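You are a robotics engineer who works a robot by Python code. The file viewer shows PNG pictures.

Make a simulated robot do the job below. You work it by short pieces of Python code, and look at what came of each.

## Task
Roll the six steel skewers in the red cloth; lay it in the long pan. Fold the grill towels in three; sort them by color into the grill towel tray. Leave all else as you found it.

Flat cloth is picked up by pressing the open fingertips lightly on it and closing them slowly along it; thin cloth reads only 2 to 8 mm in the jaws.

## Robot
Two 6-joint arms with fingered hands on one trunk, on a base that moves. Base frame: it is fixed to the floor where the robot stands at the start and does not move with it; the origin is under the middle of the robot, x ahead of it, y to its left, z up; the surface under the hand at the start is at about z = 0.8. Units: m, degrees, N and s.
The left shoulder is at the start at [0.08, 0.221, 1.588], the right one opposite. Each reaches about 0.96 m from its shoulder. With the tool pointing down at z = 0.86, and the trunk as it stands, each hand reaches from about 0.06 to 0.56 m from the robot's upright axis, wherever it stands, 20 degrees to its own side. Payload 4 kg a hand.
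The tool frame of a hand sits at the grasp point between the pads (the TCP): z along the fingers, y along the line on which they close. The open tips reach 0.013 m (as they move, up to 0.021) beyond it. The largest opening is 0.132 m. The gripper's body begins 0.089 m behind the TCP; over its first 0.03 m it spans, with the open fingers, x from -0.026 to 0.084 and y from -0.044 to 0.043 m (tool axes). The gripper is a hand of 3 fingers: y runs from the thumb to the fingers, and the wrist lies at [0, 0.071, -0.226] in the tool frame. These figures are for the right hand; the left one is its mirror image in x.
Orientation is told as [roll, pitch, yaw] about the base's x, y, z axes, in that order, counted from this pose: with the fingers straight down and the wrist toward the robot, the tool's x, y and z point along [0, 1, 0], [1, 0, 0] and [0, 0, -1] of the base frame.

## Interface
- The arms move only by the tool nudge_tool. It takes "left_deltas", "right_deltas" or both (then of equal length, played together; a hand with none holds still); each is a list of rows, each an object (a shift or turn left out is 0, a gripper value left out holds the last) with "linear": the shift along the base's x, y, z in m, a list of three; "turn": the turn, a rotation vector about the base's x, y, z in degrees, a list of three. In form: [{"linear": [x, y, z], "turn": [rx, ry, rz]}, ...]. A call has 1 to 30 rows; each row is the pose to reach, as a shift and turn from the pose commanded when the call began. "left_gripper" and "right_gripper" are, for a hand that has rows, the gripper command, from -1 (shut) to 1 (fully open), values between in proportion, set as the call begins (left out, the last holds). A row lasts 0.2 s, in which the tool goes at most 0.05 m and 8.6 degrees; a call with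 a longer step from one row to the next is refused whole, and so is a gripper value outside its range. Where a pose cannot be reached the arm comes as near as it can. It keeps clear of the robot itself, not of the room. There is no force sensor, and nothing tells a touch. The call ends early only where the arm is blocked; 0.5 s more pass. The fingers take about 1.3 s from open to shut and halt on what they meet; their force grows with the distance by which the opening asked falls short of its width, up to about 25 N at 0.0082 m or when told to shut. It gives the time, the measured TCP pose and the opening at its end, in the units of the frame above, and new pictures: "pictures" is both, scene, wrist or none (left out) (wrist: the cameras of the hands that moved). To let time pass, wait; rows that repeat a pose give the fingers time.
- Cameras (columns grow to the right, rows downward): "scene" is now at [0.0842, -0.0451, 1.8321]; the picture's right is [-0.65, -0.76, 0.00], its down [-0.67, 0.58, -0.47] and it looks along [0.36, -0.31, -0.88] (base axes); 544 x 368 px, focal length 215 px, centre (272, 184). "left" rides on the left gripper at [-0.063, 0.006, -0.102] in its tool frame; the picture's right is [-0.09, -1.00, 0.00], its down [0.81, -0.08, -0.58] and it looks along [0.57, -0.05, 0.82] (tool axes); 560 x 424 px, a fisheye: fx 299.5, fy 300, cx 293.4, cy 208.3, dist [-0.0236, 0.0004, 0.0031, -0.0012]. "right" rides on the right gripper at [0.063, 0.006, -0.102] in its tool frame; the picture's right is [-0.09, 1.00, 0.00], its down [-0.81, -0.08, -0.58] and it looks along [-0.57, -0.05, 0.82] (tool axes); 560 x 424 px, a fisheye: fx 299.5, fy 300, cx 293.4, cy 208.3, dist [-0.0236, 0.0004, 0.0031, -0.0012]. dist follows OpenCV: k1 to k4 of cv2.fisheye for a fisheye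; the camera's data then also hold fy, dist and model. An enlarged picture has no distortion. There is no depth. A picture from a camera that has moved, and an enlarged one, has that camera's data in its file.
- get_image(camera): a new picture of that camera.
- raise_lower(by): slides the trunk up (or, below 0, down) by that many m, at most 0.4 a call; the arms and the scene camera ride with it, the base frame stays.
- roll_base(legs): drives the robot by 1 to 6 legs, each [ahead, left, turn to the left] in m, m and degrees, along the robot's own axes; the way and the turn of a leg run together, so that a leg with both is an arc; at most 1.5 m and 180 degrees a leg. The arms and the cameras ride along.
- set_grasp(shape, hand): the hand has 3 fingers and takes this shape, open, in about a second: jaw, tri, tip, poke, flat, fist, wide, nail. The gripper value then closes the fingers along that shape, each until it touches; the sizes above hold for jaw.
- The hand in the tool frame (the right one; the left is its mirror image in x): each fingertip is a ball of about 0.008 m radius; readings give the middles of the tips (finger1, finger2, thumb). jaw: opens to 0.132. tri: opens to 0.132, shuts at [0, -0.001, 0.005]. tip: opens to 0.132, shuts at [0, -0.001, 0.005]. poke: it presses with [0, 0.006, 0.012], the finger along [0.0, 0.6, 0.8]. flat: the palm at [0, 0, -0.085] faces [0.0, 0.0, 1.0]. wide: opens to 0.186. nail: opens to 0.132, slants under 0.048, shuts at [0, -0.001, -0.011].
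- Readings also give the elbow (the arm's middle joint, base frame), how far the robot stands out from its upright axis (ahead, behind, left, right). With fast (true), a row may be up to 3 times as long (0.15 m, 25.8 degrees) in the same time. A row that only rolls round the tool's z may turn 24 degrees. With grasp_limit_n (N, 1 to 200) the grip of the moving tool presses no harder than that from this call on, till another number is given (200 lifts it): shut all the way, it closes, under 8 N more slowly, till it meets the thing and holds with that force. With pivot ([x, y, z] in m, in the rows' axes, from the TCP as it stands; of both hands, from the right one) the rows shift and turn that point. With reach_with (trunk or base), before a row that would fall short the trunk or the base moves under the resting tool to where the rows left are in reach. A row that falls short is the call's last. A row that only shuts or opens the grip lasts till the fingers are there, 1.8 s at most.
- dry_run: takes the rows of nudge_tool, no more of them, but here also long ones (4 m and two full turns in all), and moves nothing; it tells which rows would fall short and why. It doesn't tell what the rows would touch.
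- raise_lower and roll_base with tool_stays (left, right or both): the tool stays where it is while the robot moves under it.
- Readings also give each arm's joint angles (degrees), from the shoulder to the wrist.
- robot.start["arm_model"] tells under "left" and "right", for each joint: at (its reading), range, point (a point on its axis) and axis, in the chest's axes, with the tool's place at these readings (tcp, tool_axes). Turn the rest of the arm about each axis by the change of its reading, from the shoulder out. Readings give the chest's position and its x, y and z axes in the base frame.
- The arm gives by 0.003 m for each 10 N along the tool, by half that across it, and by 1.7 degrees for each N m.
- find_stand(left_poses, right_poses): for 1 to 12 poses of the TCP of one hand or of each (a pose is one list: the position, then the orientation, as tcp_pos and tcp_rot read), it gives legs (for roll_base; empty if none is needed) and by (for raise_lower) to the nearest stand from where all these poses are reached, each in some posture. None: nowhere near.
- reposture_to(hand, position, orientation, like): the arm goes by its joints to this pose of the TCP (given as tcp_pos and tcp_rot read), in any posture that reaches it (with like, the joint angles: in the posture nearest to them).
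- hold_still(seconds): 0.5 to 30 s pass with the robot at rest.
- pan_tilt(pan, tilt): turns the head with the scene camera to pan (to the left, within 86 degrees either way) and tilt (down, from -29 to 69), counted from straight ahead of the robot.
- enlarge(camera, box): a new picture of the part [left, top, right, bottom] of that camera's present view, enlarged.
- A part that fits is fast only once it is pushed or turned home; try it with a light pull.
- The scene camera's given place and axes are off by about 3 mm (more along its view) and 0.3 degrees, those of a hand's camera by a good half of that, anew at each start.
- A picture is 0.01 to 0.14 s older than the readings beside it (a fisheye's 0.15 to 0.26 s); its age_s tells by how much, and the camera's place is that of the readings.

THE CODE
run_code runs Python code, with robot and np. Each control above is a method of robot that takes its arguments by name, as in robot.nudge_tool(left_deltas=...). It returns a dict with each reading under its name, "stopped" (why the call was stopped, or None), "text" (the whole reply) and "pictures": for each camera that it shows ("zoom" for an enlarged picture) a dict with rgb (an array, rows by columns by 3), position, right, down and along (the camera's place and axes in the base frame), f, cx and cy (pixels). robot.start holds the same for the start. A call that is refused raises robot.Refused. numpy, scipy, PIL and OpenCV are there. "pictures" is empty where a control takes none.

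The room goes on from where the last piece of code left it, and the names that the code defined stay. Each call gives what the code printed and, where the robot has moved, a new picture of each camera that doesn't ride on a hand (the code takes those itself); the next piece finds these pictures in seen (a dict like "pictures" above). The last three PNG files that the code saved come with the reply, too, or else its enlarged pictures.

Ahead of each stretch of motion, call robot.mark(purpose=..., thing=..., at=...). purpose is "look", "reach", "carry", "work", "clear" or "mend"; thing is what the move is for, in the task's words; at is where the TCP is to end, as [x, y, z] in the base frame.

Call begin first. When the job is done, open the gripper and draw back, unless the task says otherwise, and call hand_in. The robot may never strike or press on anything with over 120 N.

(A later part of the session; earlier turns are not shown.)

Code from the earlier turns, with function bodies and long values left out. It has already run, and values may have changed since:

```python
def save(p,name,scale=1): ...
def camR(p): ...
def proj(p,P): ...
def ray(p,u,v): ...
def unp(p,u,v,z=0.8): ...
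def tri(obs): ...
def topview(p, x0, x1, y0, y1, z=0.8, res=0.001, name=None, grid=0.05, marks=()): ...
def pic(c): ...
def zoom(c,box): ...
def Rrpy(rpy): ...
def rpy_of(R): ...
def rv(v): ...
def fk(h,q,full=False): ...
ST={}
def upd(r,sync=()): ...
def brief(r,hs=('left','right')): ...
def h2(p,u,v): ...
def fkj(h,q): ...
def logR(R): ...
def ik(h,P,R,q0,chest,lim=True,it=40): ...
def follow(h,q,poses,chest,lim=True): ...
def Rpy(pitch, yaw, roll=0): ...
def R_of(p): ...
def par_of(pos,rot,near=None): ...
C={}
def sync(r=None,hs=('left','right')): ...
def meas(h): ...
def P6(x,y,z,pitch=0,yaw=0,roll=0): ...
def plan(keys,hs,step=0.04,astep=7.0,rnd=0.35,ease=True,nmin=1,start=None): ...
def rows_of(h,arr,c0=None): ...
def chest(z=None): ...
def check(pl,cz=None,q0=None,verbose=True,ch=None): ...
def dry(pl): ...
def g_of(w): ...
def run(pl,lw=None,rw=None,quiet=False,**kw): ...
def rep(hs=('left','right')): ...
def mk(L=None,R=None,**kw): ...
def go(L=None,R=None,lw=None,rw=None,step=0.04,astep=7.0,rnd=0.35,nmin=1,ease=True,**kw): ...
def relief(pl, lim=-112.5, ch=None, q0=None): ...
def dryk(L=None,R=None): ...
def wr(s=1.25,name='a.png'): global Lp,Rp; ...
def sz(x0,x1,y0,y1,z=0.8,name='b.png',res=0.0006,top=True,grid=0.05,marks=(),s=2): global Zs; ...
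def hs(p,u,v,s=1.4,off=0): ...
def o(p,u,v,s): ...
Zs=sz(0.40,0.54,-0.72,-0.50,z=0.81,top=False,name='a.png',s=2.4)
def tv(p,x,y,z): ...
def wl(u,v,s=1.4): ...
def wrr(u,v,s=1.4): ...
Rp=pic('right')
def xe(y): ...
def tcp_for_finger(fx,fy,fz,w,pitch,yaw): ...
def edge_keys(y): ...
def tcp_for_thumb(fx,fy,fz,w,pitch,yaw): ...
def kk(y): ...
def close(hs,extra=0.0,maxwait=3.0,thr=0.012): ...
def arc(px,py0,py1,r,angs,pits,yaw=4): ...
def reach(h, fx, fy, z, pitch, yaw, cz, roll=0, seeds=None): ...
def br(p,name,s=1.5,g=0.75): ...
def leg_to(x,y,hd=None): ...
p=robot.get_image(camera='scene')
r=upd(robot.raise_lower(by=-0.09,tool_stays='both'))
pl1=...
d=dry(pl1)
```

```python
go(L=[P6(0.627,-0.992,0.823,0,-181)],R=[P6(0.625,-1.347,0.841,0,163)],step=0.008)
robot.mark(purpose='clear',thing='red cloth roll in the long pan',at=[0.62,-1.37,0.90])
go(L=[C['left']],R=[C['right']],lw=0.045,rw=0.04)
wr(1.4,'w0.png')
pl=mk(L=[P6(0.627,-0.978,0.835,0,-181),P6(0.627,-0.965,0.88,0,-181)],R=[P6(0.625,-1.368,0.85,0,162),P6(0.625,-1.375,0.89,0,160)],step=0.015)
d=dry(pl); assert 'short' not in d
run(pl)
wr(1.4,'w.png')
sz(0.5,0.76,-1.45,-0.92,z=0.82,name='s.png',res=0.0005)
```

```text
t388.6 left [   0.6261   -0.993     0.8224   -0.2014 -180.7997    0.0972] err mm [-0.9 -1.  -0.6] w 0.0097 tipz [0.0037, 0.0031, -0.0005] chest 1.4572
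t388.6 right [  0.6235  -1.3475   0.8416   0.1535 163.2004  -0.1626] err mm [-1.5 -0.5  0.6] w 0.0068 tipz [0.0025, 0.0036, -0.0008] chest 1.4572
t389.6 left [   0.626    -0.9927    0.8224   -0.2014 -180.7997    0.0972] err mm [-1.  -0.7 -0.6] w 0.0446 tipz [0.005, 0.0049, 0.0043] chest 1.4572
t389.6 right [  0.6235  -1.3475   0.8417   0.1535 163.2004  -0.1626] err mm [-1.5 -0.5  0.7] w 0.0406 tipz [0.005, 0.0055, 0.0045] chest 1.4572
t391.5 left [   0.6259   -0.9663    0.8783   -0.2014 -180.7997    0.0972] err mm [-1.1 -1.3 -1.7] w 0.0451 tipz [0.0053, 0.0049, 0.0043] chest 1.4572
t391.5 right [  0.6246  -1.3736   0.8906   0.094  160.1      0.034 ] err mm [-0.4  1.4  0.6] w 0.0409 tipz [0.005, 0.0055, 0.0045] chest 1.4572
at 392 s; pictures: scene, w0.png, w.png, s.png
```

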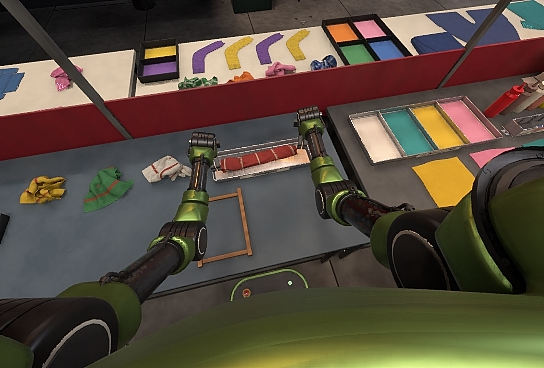

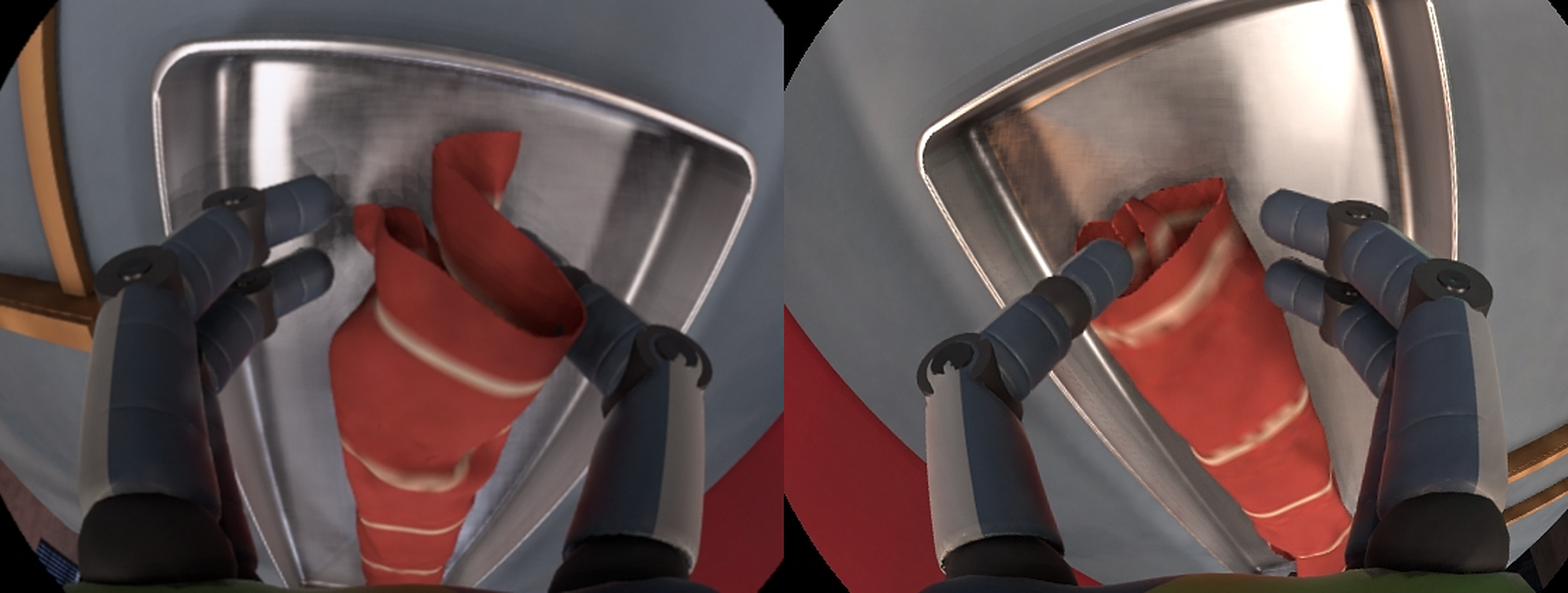

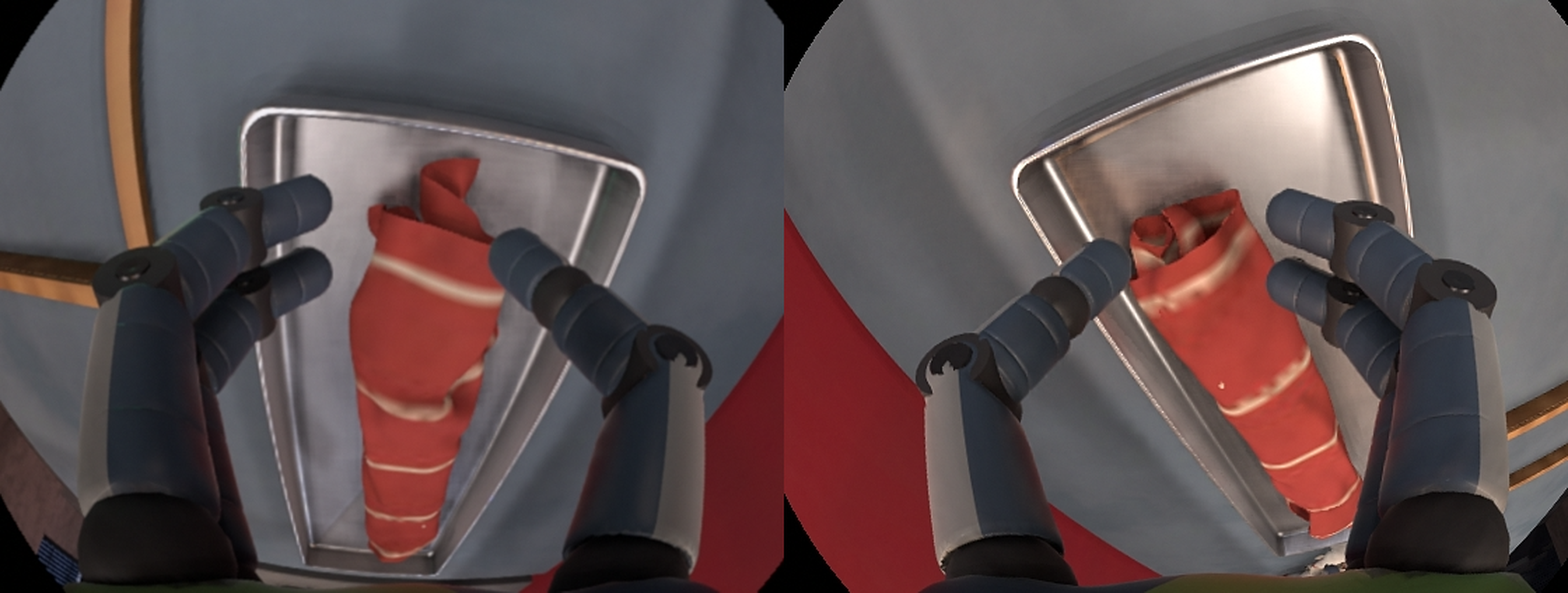

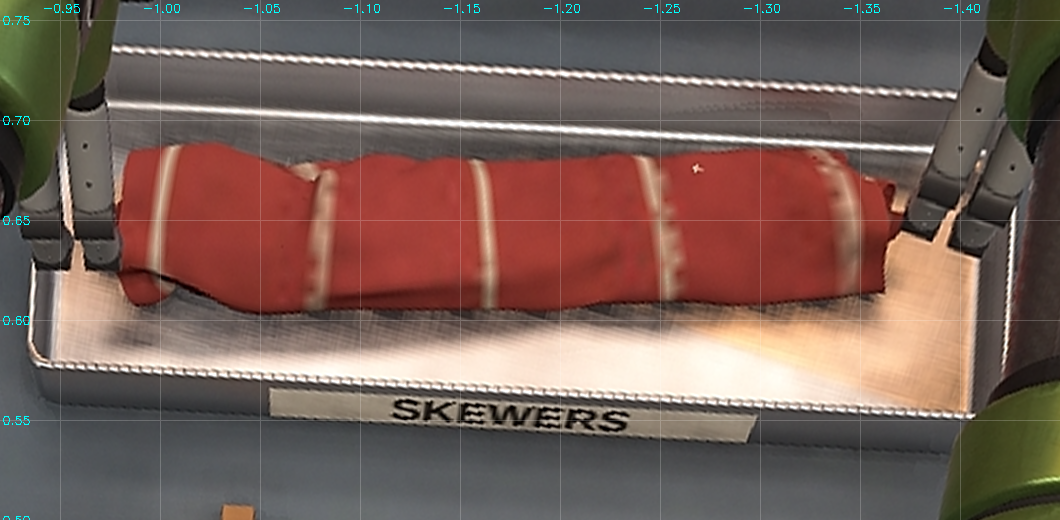

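```python
br(zoom('left',[230,100,400,320]),'a.png',1.7,0.7)
br(zoom('right',[230,120,400,310]),'b.png',1.7,0.7)
```

```text
at 392 s; pictures: a.png, b.png
```

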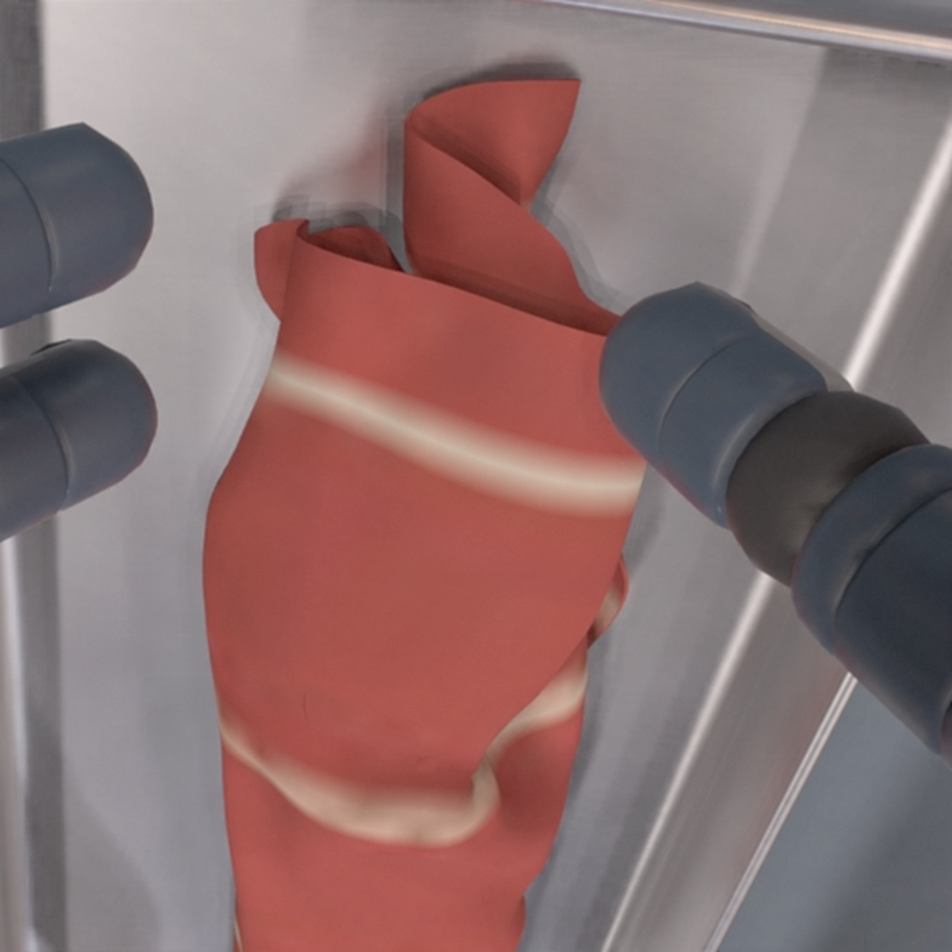

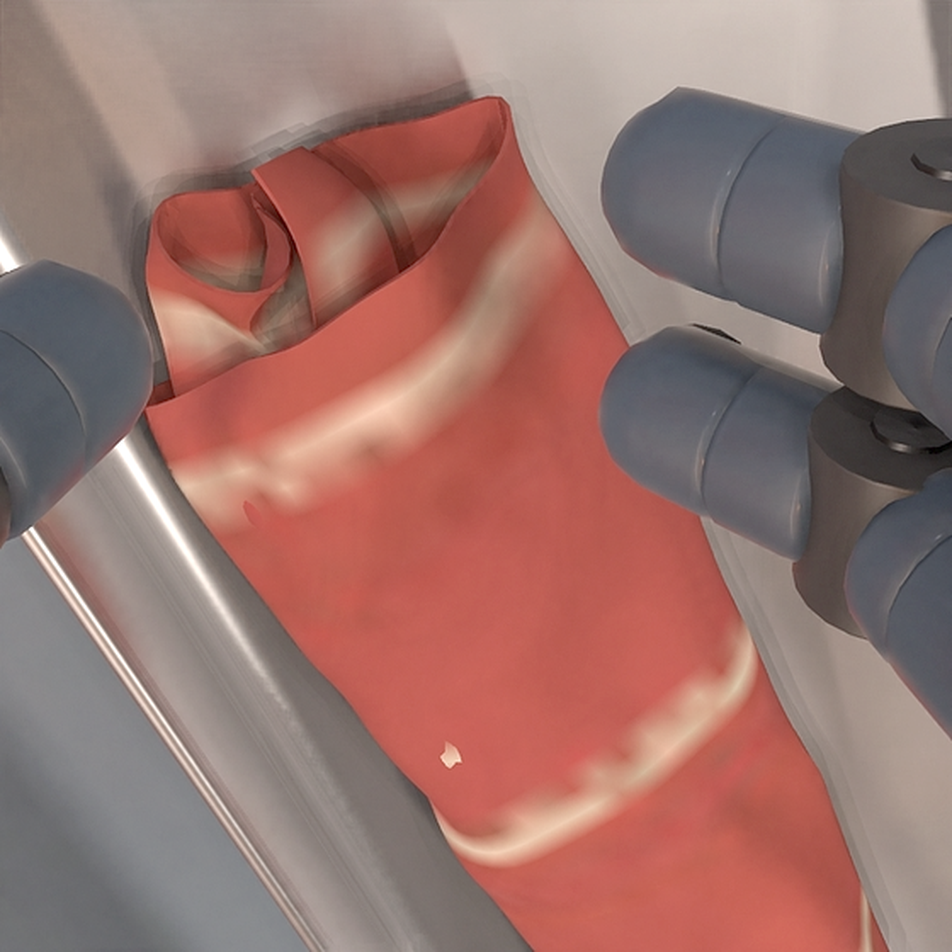

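```python
def tz(c,r=0.16,name='a.png',s=1.8,g=0.8):
    global Zs
    S=pic('scene'); uv=proj(S,[[c[0]+a,c[1]+b,0.81] for a in(-r,r) for b in (-r,r)])
    lo=np.maximum(uv.min(0),0); hi=np.minimum(uv.max(0),[544,368])
    Zs=zoom('scene',[lo[0],lo[1],hi[0],hi[1]]); br(Zs,name,s,g); return Zs
Zw=tz((0.72,-0.74),0.12,'a.png',g=1.2); Zg=tz((0.68,-0.46),0.13,'b.png'); Zy=tz((0.75,-0.18),0.11,'c.png')
```

```text
at 392 s; pictures: a.png, b.png, c.png
```

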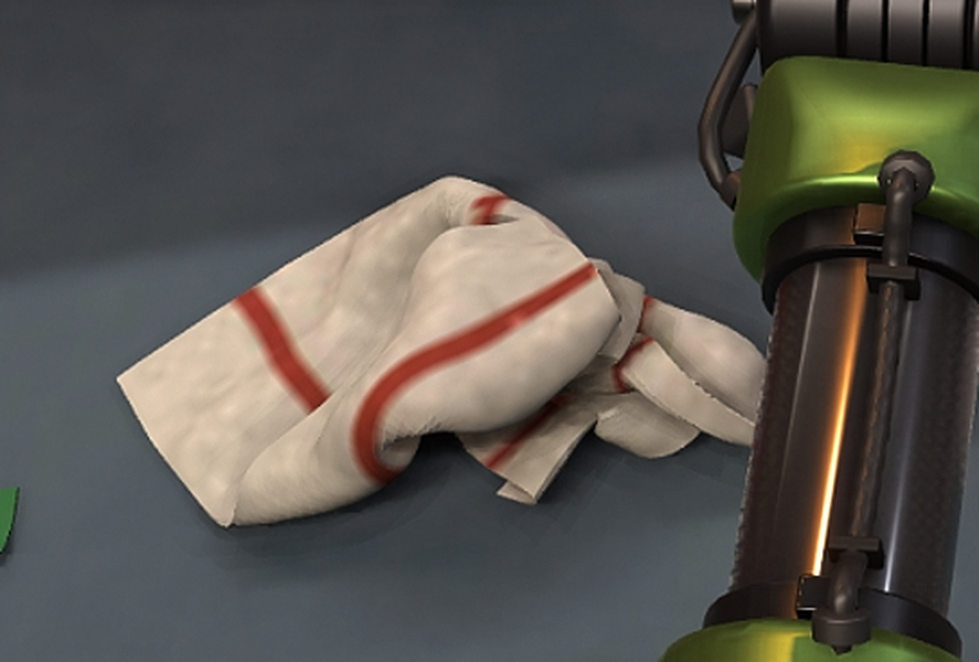

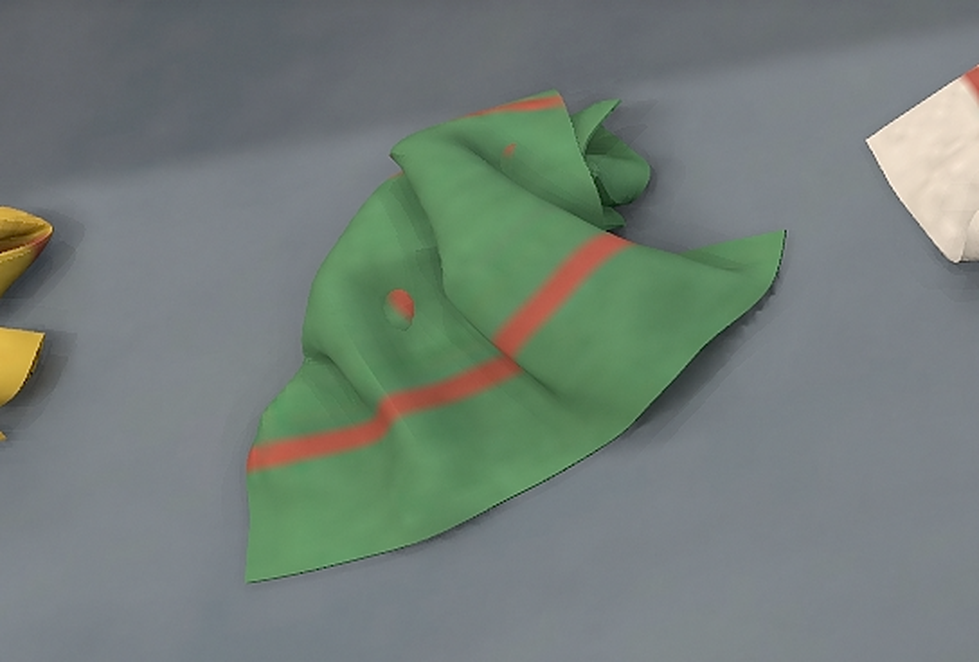

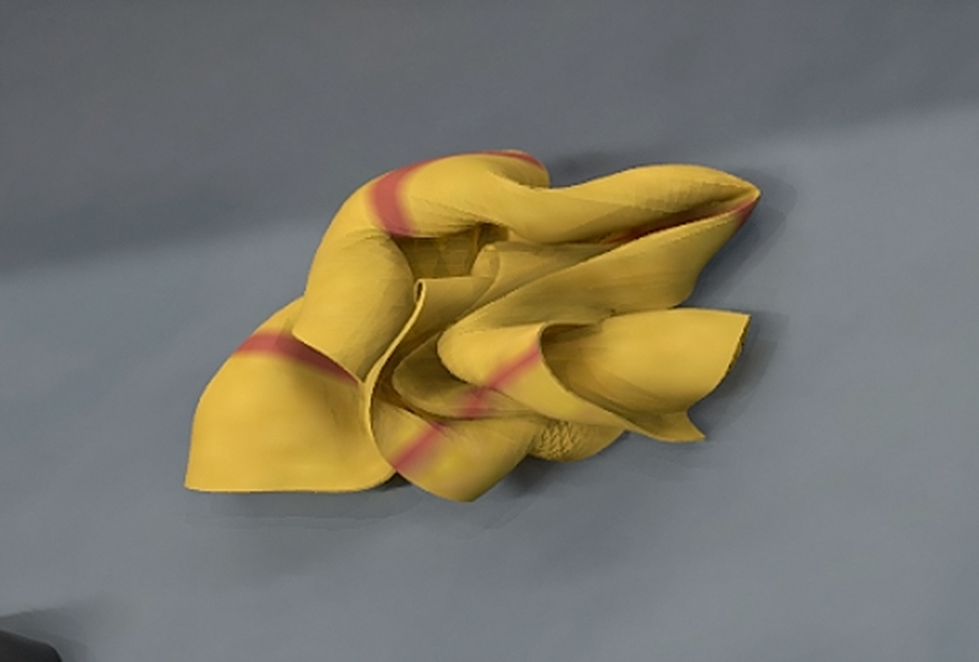

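```python
def zo(p,u,v,s=1.8): return (p,(u+0.5)/s-0.5,(v+0.5)/s-0.5)
def zu(p,u,v,z,s=1.8): return unp(*zo(p,u,v,s),z).round(4)
E=[(246,581),(420,542),(520,495),(625,432),(700,350),(770,290),(785,232)]
P=np.array([zu(Zg,u,v,0.802 if i<4 else 0.81) for i,(u,v) in enumerate(E)]); print(P, np.linalg.norm(np.diff(P,axis=0),axis=1).sum())
print('stripe',zu(Zg,248,460,0.802), zu(Zg,615,240,0.82))
OBS={'g_c1':[zo(Zg,246,581)],'g_c2':[zo(Zg,785,232)],'w_c1':[zo(Zw,118,379)],'y_c1':[zo(Zy,185,488)],'y_c2':[zo(Zy,750,316)]}
print(zu(Zw,118,379,0.802),zu(Zy,185,488,0.81),zu(Zy,750,316,0.82))
```

```text
[[ 0.5857 -0.354   0.802 ]
 [ 0.5844 -0.4218  0.802 ]
 [ 0.5954 -0.4605  0.802 ]
 [ 0.6139 -0.5018  0.802 ]
 [ 0.6407 -0.5361  0.81  ]
 [ 0.663  -0.5647  0.81  ]
 [ 0.6915 -0.5705  0.81  ]] 0.2629076852438299
stripe [ 0.6439 -0.3482  0.802 ] [ 0.7003 -0.5045  0.82  ]
[ 0.7369 -0.6017  0.802 ] [ 0.7065 -0.0788  0.81  ] [ 0.7183 -0.2715  0.82  ]
at 392 s; pictures: none, as the robot has not moved
```

```python
pl=mk(L=[P6(0.61,-0.965,0.925,0,-181),P6(0.57,-0.975,0.94,0,-182)],R=[P6(0.625,-1.35,0.93,0,165),P6(0.645,-1.18,0.94,0,185)],step=0.04)
check(pl); d=dry(pl); assert 'short' not in d
robot.mark(purpose='reach',thing='green grill towel',at=[0.675,-0.56,0.94])
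run(pl,lw=0.045,rw=0.045)
def drive(x,y):
    t0=ST['t']
    try:
        r=upd(robot.roll_base(legs=[leg_to(x,y)])); 
        if r['stopped']: print('STOP',r['text'])
    except robot.Refused as e:
        print('refused',e); upd(robot.hold_still(seconds=0.5))
    sync(); print('base',ST['robot x, y, heading'],'dt',round(ST['t']-t0,1)); rep()
drive(-0.03,-0.432)
wr(1.4,'w.png')
```

```text
left n 7 bad [] min [ -13.   17.    0.   72.  -11.  -67. -164.] max [ -11.   24.    0.   89.  -10.  -57. -164.] maxstep 7.0
right n 7 bad [(3, np.float64(0.0034)), (4, np.float64(0.0082)), (5, np.float64(0.0134)), (6, np.float64(0.0155))] min [ -12.   28.    0.   65.   -8.  -59. -172.] max [   4.   32.    0.   70.   -2.  -55. -167.] maxstep 4.0
Traceback (most recent call last):
  File "code127", line 2, in <module>
    check(pl); d=dry(pl); assert 'short' not in d
                                 ^^^^^^^^^^^^^^^^
AssertionError
at 392 s; pictures: scene
```

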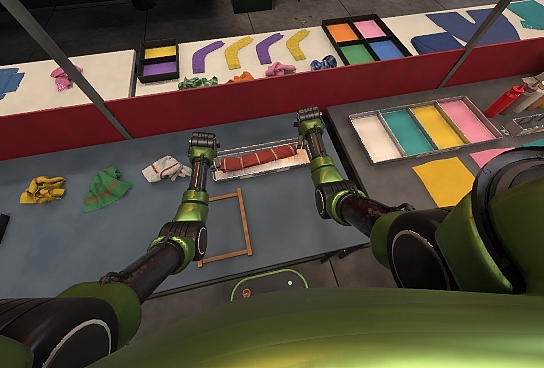

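```python
def drive(x,y):
    t0=ST['t']
    try:
        r=upd(robot.roll_base(legs=[leg_to(x,y)])); 
        if r['stopped']: print('STOP',r['text'])
    except robot.Refused as e:
        print('refused',e); upd(robot.hold_still(seconds=0.5))
    sync(); print('base',ST['robot x, y, heading'],'dt',round(ST['t']-t0,1)); rep()
pl=mk(L=[P6(0.61,-0.965,0.925,0,-181),P6(0.57,-0.975,0.94,0,-182)],R=[P6(0.625,-1.35,0.93,0,162),P6(0.645,-1.18,0.94,0,176)],step=0.04)
check(pl); d=dry(pl); assert 'short' not in d
robot.mark(purpose='reach',thing='green grill towel',at=[0.675,-0.56,0.94])
run(pl,lw=0.045,rw=0.045)
drive(-0.03,-0.432)
wr(1.4,'w.png')
```

```text
left n 7 bad [] min [ -13.   17.    0.   72.  -11.  -67. -164.] max [ -11.   24.    0.   89.  -10.  -57. -164.] maxstep 7.0
right n 7 bad [] min [ -13.   28.    0.   65.  -10.  -59. -166.] max [   3.   32.    0.   70.   -9.  -55. -164.] maxstep 4.0
t394.0 left [   0.5701   -0.9748    0.9383   -0.1109 -182.0995    0.2961] err mm [ 0.1  0.2 -1.7] w 0.0451 tipz [0.0053, 0.0049, 0.0043] chest 1.4567
t394.0 right [  0.6428  -1.1782   0.9407   0.0924 175.7998   0.1071] err mm [-2.2  1.8  0.7] w 0.0457 tipz [0.0051, 0.0053, 0.0038] chest 1.4567
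base [-0.0352, -0.4115, -3.2] dt 3.7
t397.7 left [   0.5945   -0.3398    0.9398   -0.0056 -181.6       0.1999] err mm [0. 0. 0.] w 0.0451 tipz [0.0053, 0.0049, 0.0043] chest 1.457
t397.7 right [  0.6685  -0.5435   0.9419  -0.0126 176.4      0.1996] err mm [0. 0. 0.] w 0.0457 tipz [0.0051, 0.0053, 0.0038] chest 1.457
at 398 s; pictures: scene, w.png
```

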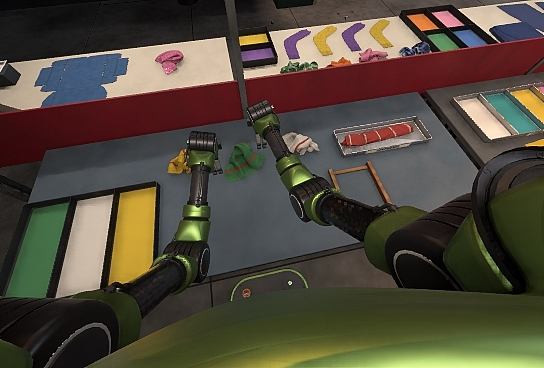

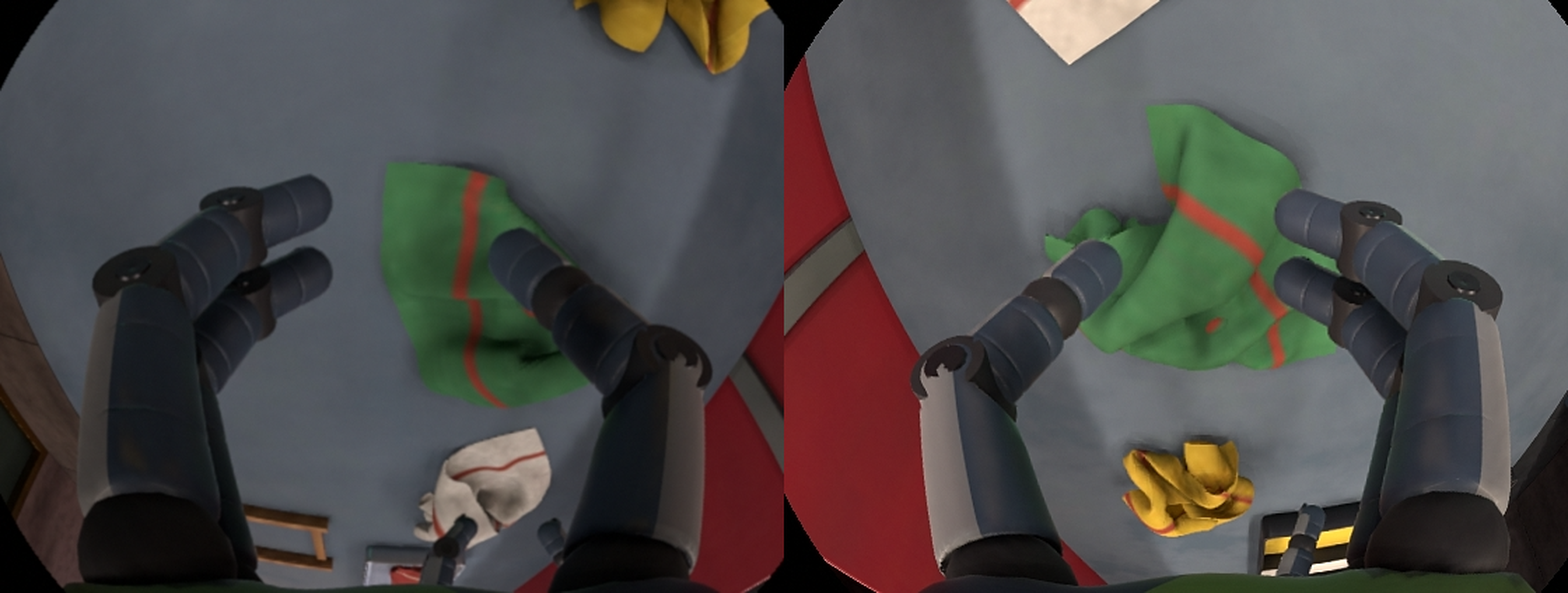

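```python
Zg=tz((0.66,-0.47),0.12,'a.png')
Zr=zoom('right',[230,55,400,225]); br(Zr,'b.png',1.6,0.8)
print('c1',tri([wl(386,163),wrr(1338,352)]), unp(*wl(386,163),0.8015))
print('c2',unp(*wrr(1146,107),0.8015),unp(*wrr(1146,107),0.815))
print('w c1',tri([wl(536,429),wrr(1069,65)]))
```

```text
c1 (array([ 0.5769, -0.3523,  0.7969]), [2.347323964381341, 1.629515006982937]) [ 0.579  -0.3504  0.8015]
c2 [ 0.692  -0.5682  0.8015] [ 0.6901 -0.5703  0.815 ]
w c1 (array([ 0.7336, -0.6029,  0.7988]), [1.4749488982753287, 2.613473276364544])
at 398 s; pictures: a.png, b.png
```

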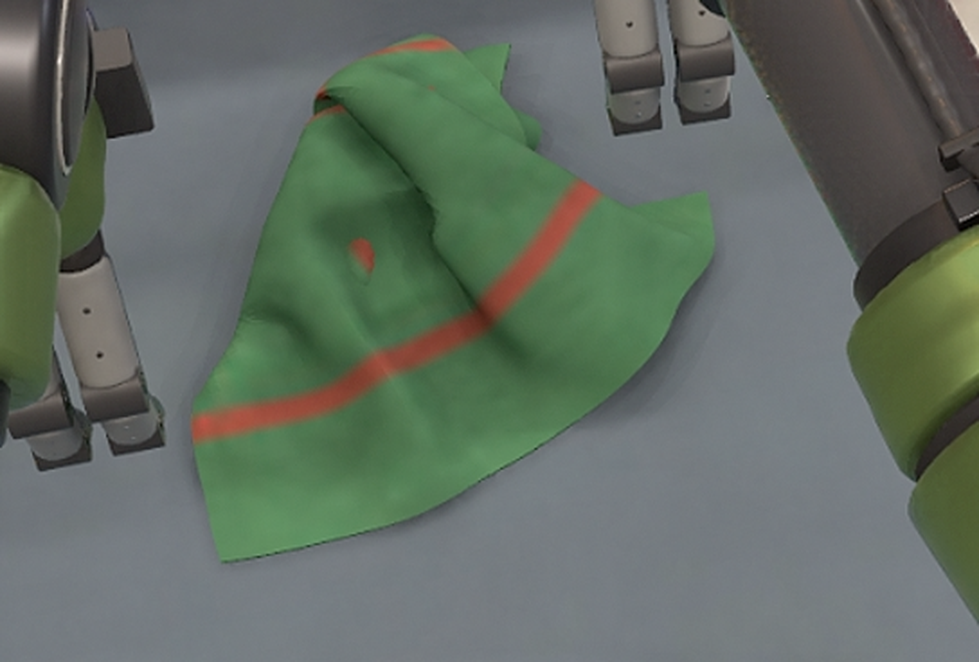

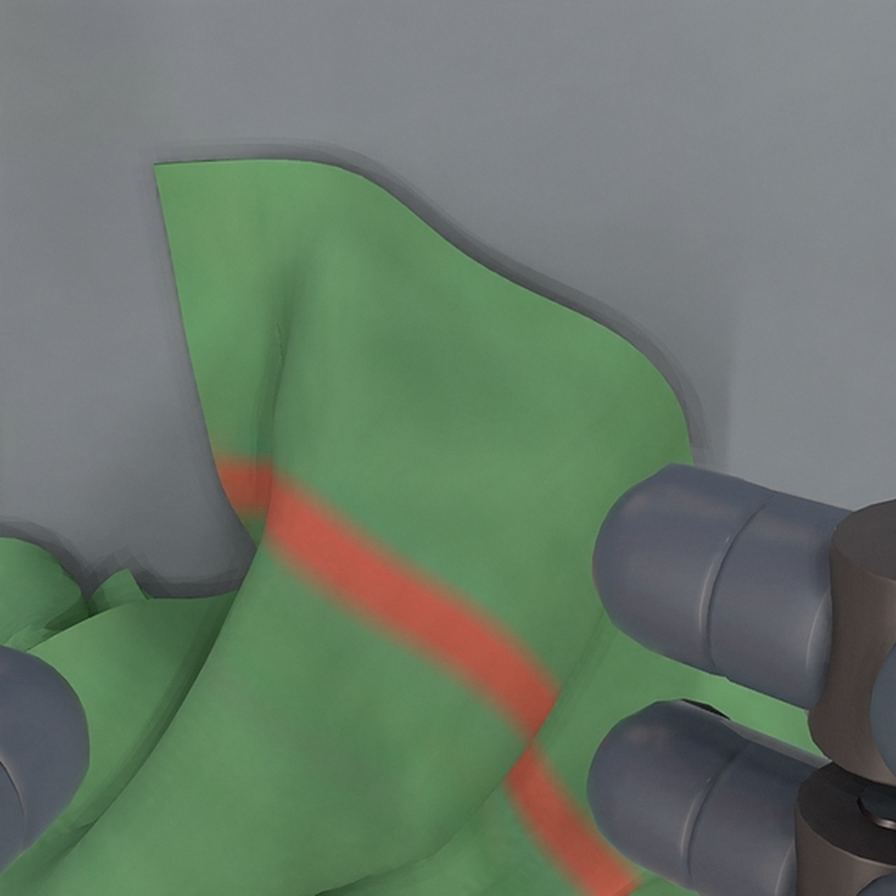

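```python
print('c2',tri([zo(Zg,708,192),zo(Zr,155,164,1.6)]))
print('stripe end on ridge',tri([zo(Zg,590,186),zo(Zr,270,500,1.6)]))
a=topview(Rp,0.58,0.78,-0.62,-0.42,z=0.803,res=0.00035,name='a.png',grid=0.02)
b=topview(Lp,0.54,0.70,-0.46,-0.30,z=0.803,res=0.0003,name='b.png',grid=0.02)
```

```text
c2 (array([ 0.6907, -0.5693,  0.8134]), [1.5555532776815897, 4.707733881704413])
stripe end on ridge (array([ 0.6811, -0.5237,  0.8446]), [4.575056372341707, 12.539030051189748])
at 398 s; pictures: a.png, b.png
```

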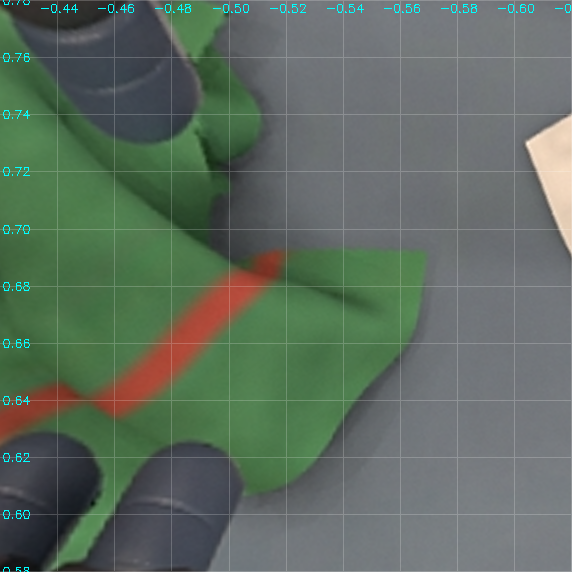

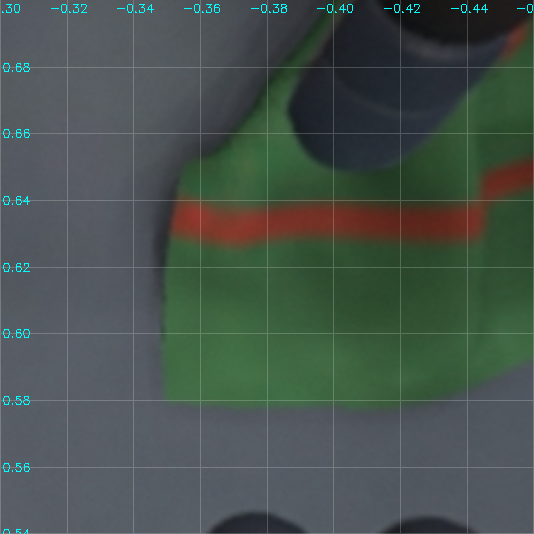

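```python
pl=mk(L=[P6(0.608,-0.372,0.85,0,-180),P6(0.608,-0.373,0.812,0,-180)],R=[P6(0.668,-0.543,0.85,0,180),P6(0.668,-0.543,0.812,0,180)],step=0.025)
check(pl); d=dry(pl); print(d); assert 'short' not in d
robot.mark(purpose='reach',thing='green grill towel',at=[0.668,-0.543,0.812])
run(pl,lw=0.028,rw=0.028)
wr(1.4,'w0.png')
close(['left','right'])
wr(1.4,'w.png')
```

```text
left n 7 bad [] min [ -17.   17.    0.   60.  -18.  -65. -163.] max [ -14.   22.    0.   86.  -11.  -45. -151.] maxstep 5.0
right n 7 bad [] min [ -13.   31.    0.   33.  -12.  -57. -165.] max [ -13.   38.    0.   64.   -9.  -32. -163.] maxstep 8.0
every row is in reach
left fingertips at the last pose, as now bent (base frame): [[0.576, -0.36, 0.806], [0.576, -0.384, 0.806], [0.638, -0.372, 0.807]]
right fingertips at the last pose, as now bent (base frame): [[0.638, -0.553, 0.806], [0.638, -0.529, 0.806], [0.7, -0.541, 0.807]]
t399.8 left [   0.6093   -0.3703    0.8151   -0.1007 -180.3998    0.0993] err mm [1.3 2.7 3.1] w 0.0276 tipz [0.0048, 0.0046, 0.0044] chest 1.4575
t399.8 right [  0.6684  -0.5407   0.8154  -0.3    179.7     -0.0016] err mm [0.4 2.3 3.4] w 0.0276 tipz [0.0058, 0.0043, 0.0036] chest 1.4575
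left t401.3 w 0.0 finger-thumb gaps mm [13.5 13.4] thumb [-0.0005 -0.0078  0.0047]
right t401.3 w 0.0 finger-thumb gaps mm [15.2 17.6] thumb [-0.0001 -0.0096  0.0051]
at 402 s; pictures: scene, w0.png, w.png
```

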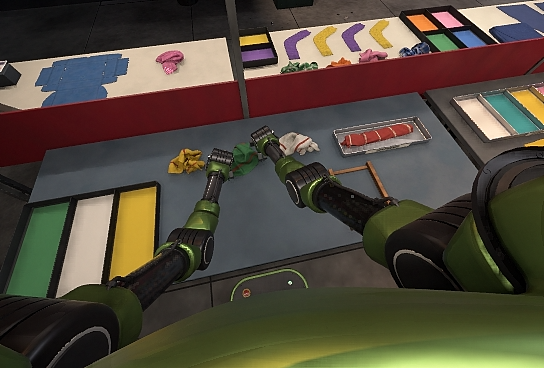

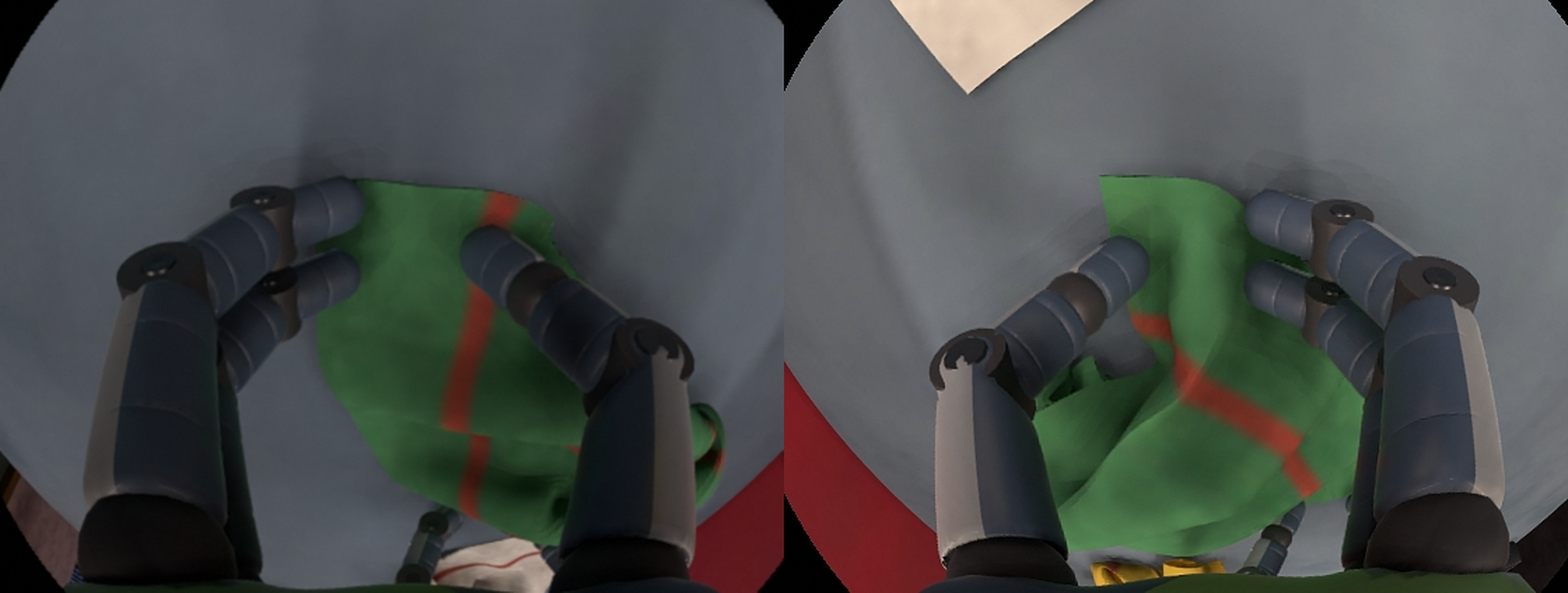

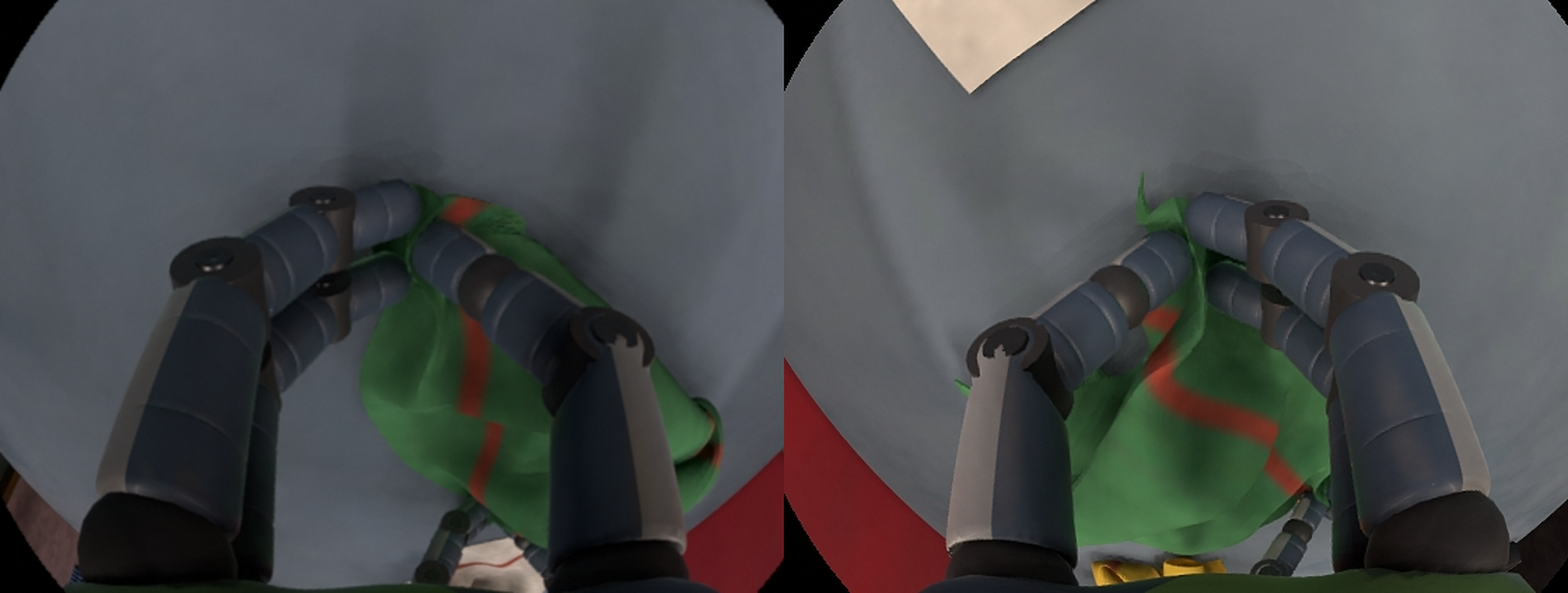

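```python
pl=mk(L=[P6(0.61,-0.36,0.93,0,-180),P6(0.60,-0.345,1.21,-10,-178)],R=[P6(0.64,-0.545,0.93,0,165),P6(0.59,-0.55,1.21,-10,140)],step=0.035)
check(pl); d=dry(pl); print(d); assert 'short' not in d
robot.mark(purpose='work',thing='green grill towel: spread it',at=[0.59,-0.55,1.21])
run(pl)
print(ST['left_fingertips'],ST['right_fingertips'])
wr(1.4,'w.png')
sz(0.45,0.7,-0.68,-0.22,z=1.05,name='s.png',top=False)
```

```text
left n 13 bad [] min [ -17.   21.    0.   63.  -17.  -97. -168.] max [ -16.   33.    0.  112.  -13.  -48. -153.] maxstep 7.0
right n 13 bad [] min [ -19.   26.    0.   42.  -35. -104. -161.] max [ -13.   35.    0.  107.  -13.  -38. -143.] maxstep 12.0
every row is in reach
left fingertips at the last pose, as now bent (base frame): [[0.597, -0.332, 1.204], [0.597, -0.356, 1.204], [0.608, -0.343, 1.208]]
right fingertips at the last pose, as now bent (base frame): [[0.581, -0.555, 1.202], [0.594, -0.535, 1.206], [0.597, -0.554, 1.206]]
t405.1 left [   0.6009   -0.3464    1.2095  -10.1013 -178.2073    0.1175] err mm [ 0.9 -1.4 -0.5] w 0.0000 tipz [0.0048, 0.0054, 0.0035] chest 1.4571
t405.1 right [  0.59    -0.5473   1.2098 -10.0521 140.051    0.1384] err mm [ 0.   2.7 -0.2] w 0.0000 tipz [0.006, 0.0042, 0.0042] chest 1.4571
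[[-0.0119, 0.0029, 0.0048], [0.012, 0.0045, 0.0054], [-0.0001, -0.0072, 0.0035]] [[0.012, 0.0049, 0.006], [-0.012, 0.0059, 0.0042], [-0.0003, -0.0069, 0.0042]]
at 406 s; pictures: scene, w.png, s.png
```

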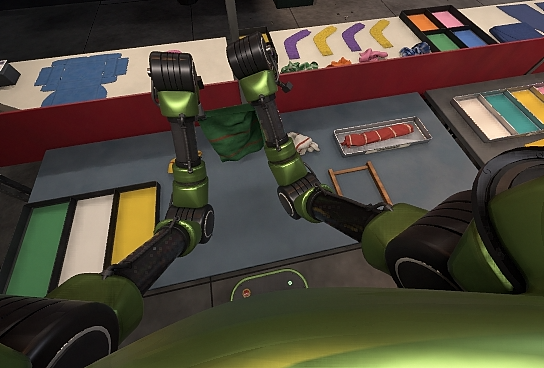

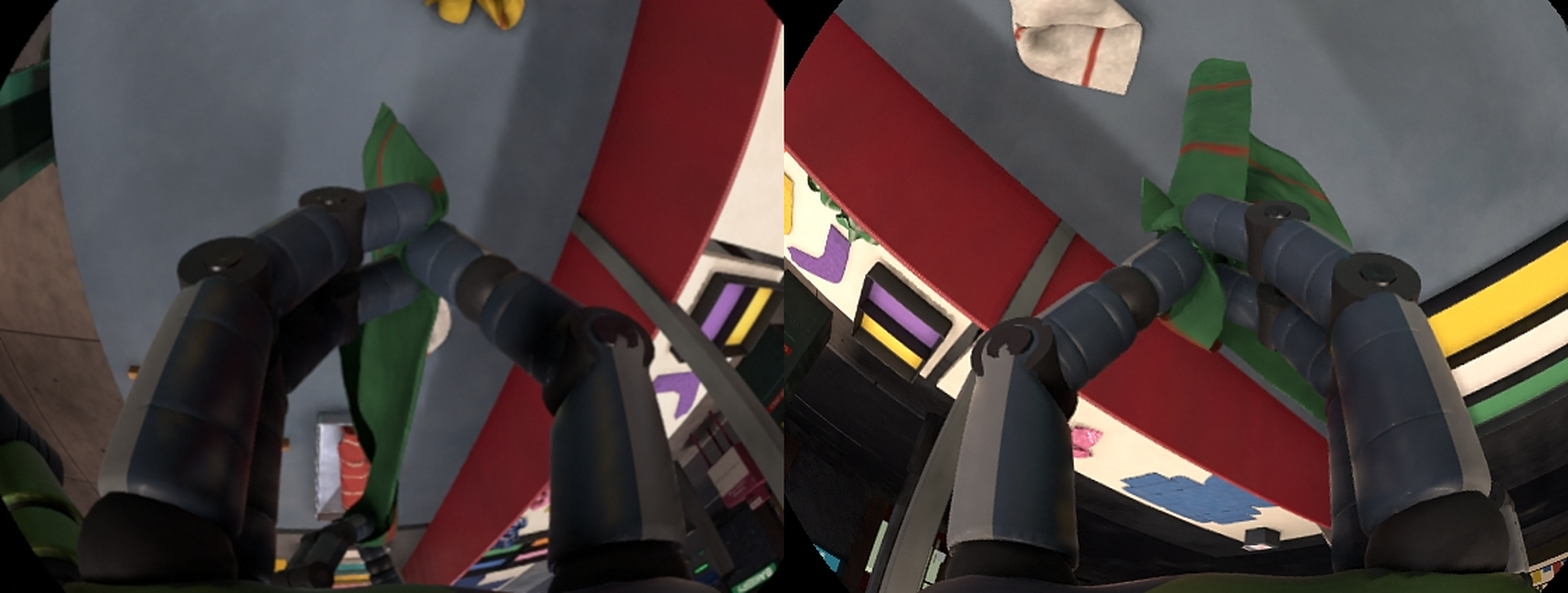

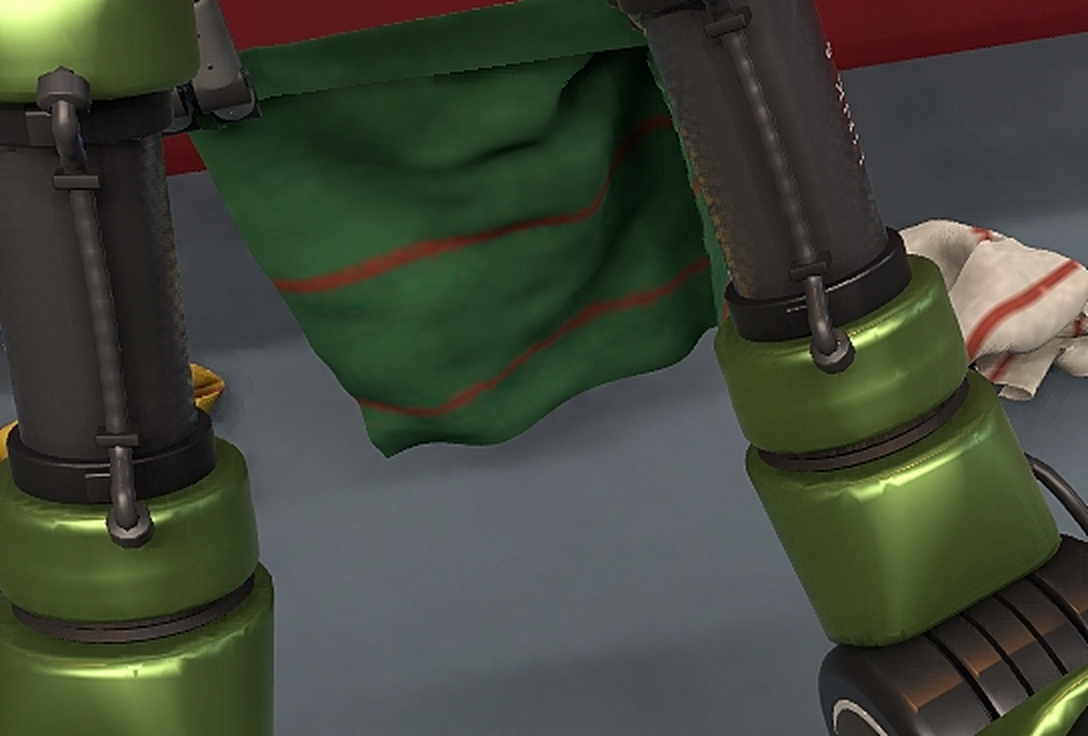

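```python
print('BL',tri([wl(384,101),zo(Zs,388,458,2)]))
print('stripe2 L',tri([wl(438,185),zo(Zs,273,287,2)]))
Zr=zoom('right',[220,30,420,300]); br(Zr,'b.png',1.6,0.7)
Zl=zoom('left',[210,230,340,420]); br(Zl,'a.png',1.6,0.6)
```

```text
BL (array([ 0.6316, -0.3558,  0.8991]), [4.750144808884224, 6.010947107861995])
stripe2 L (array([ 0.6287, -0.3527,  1.0822]), [21.627077469381778, 18.912465260105762])
at 409 s; pictures: b.png, a.png
```

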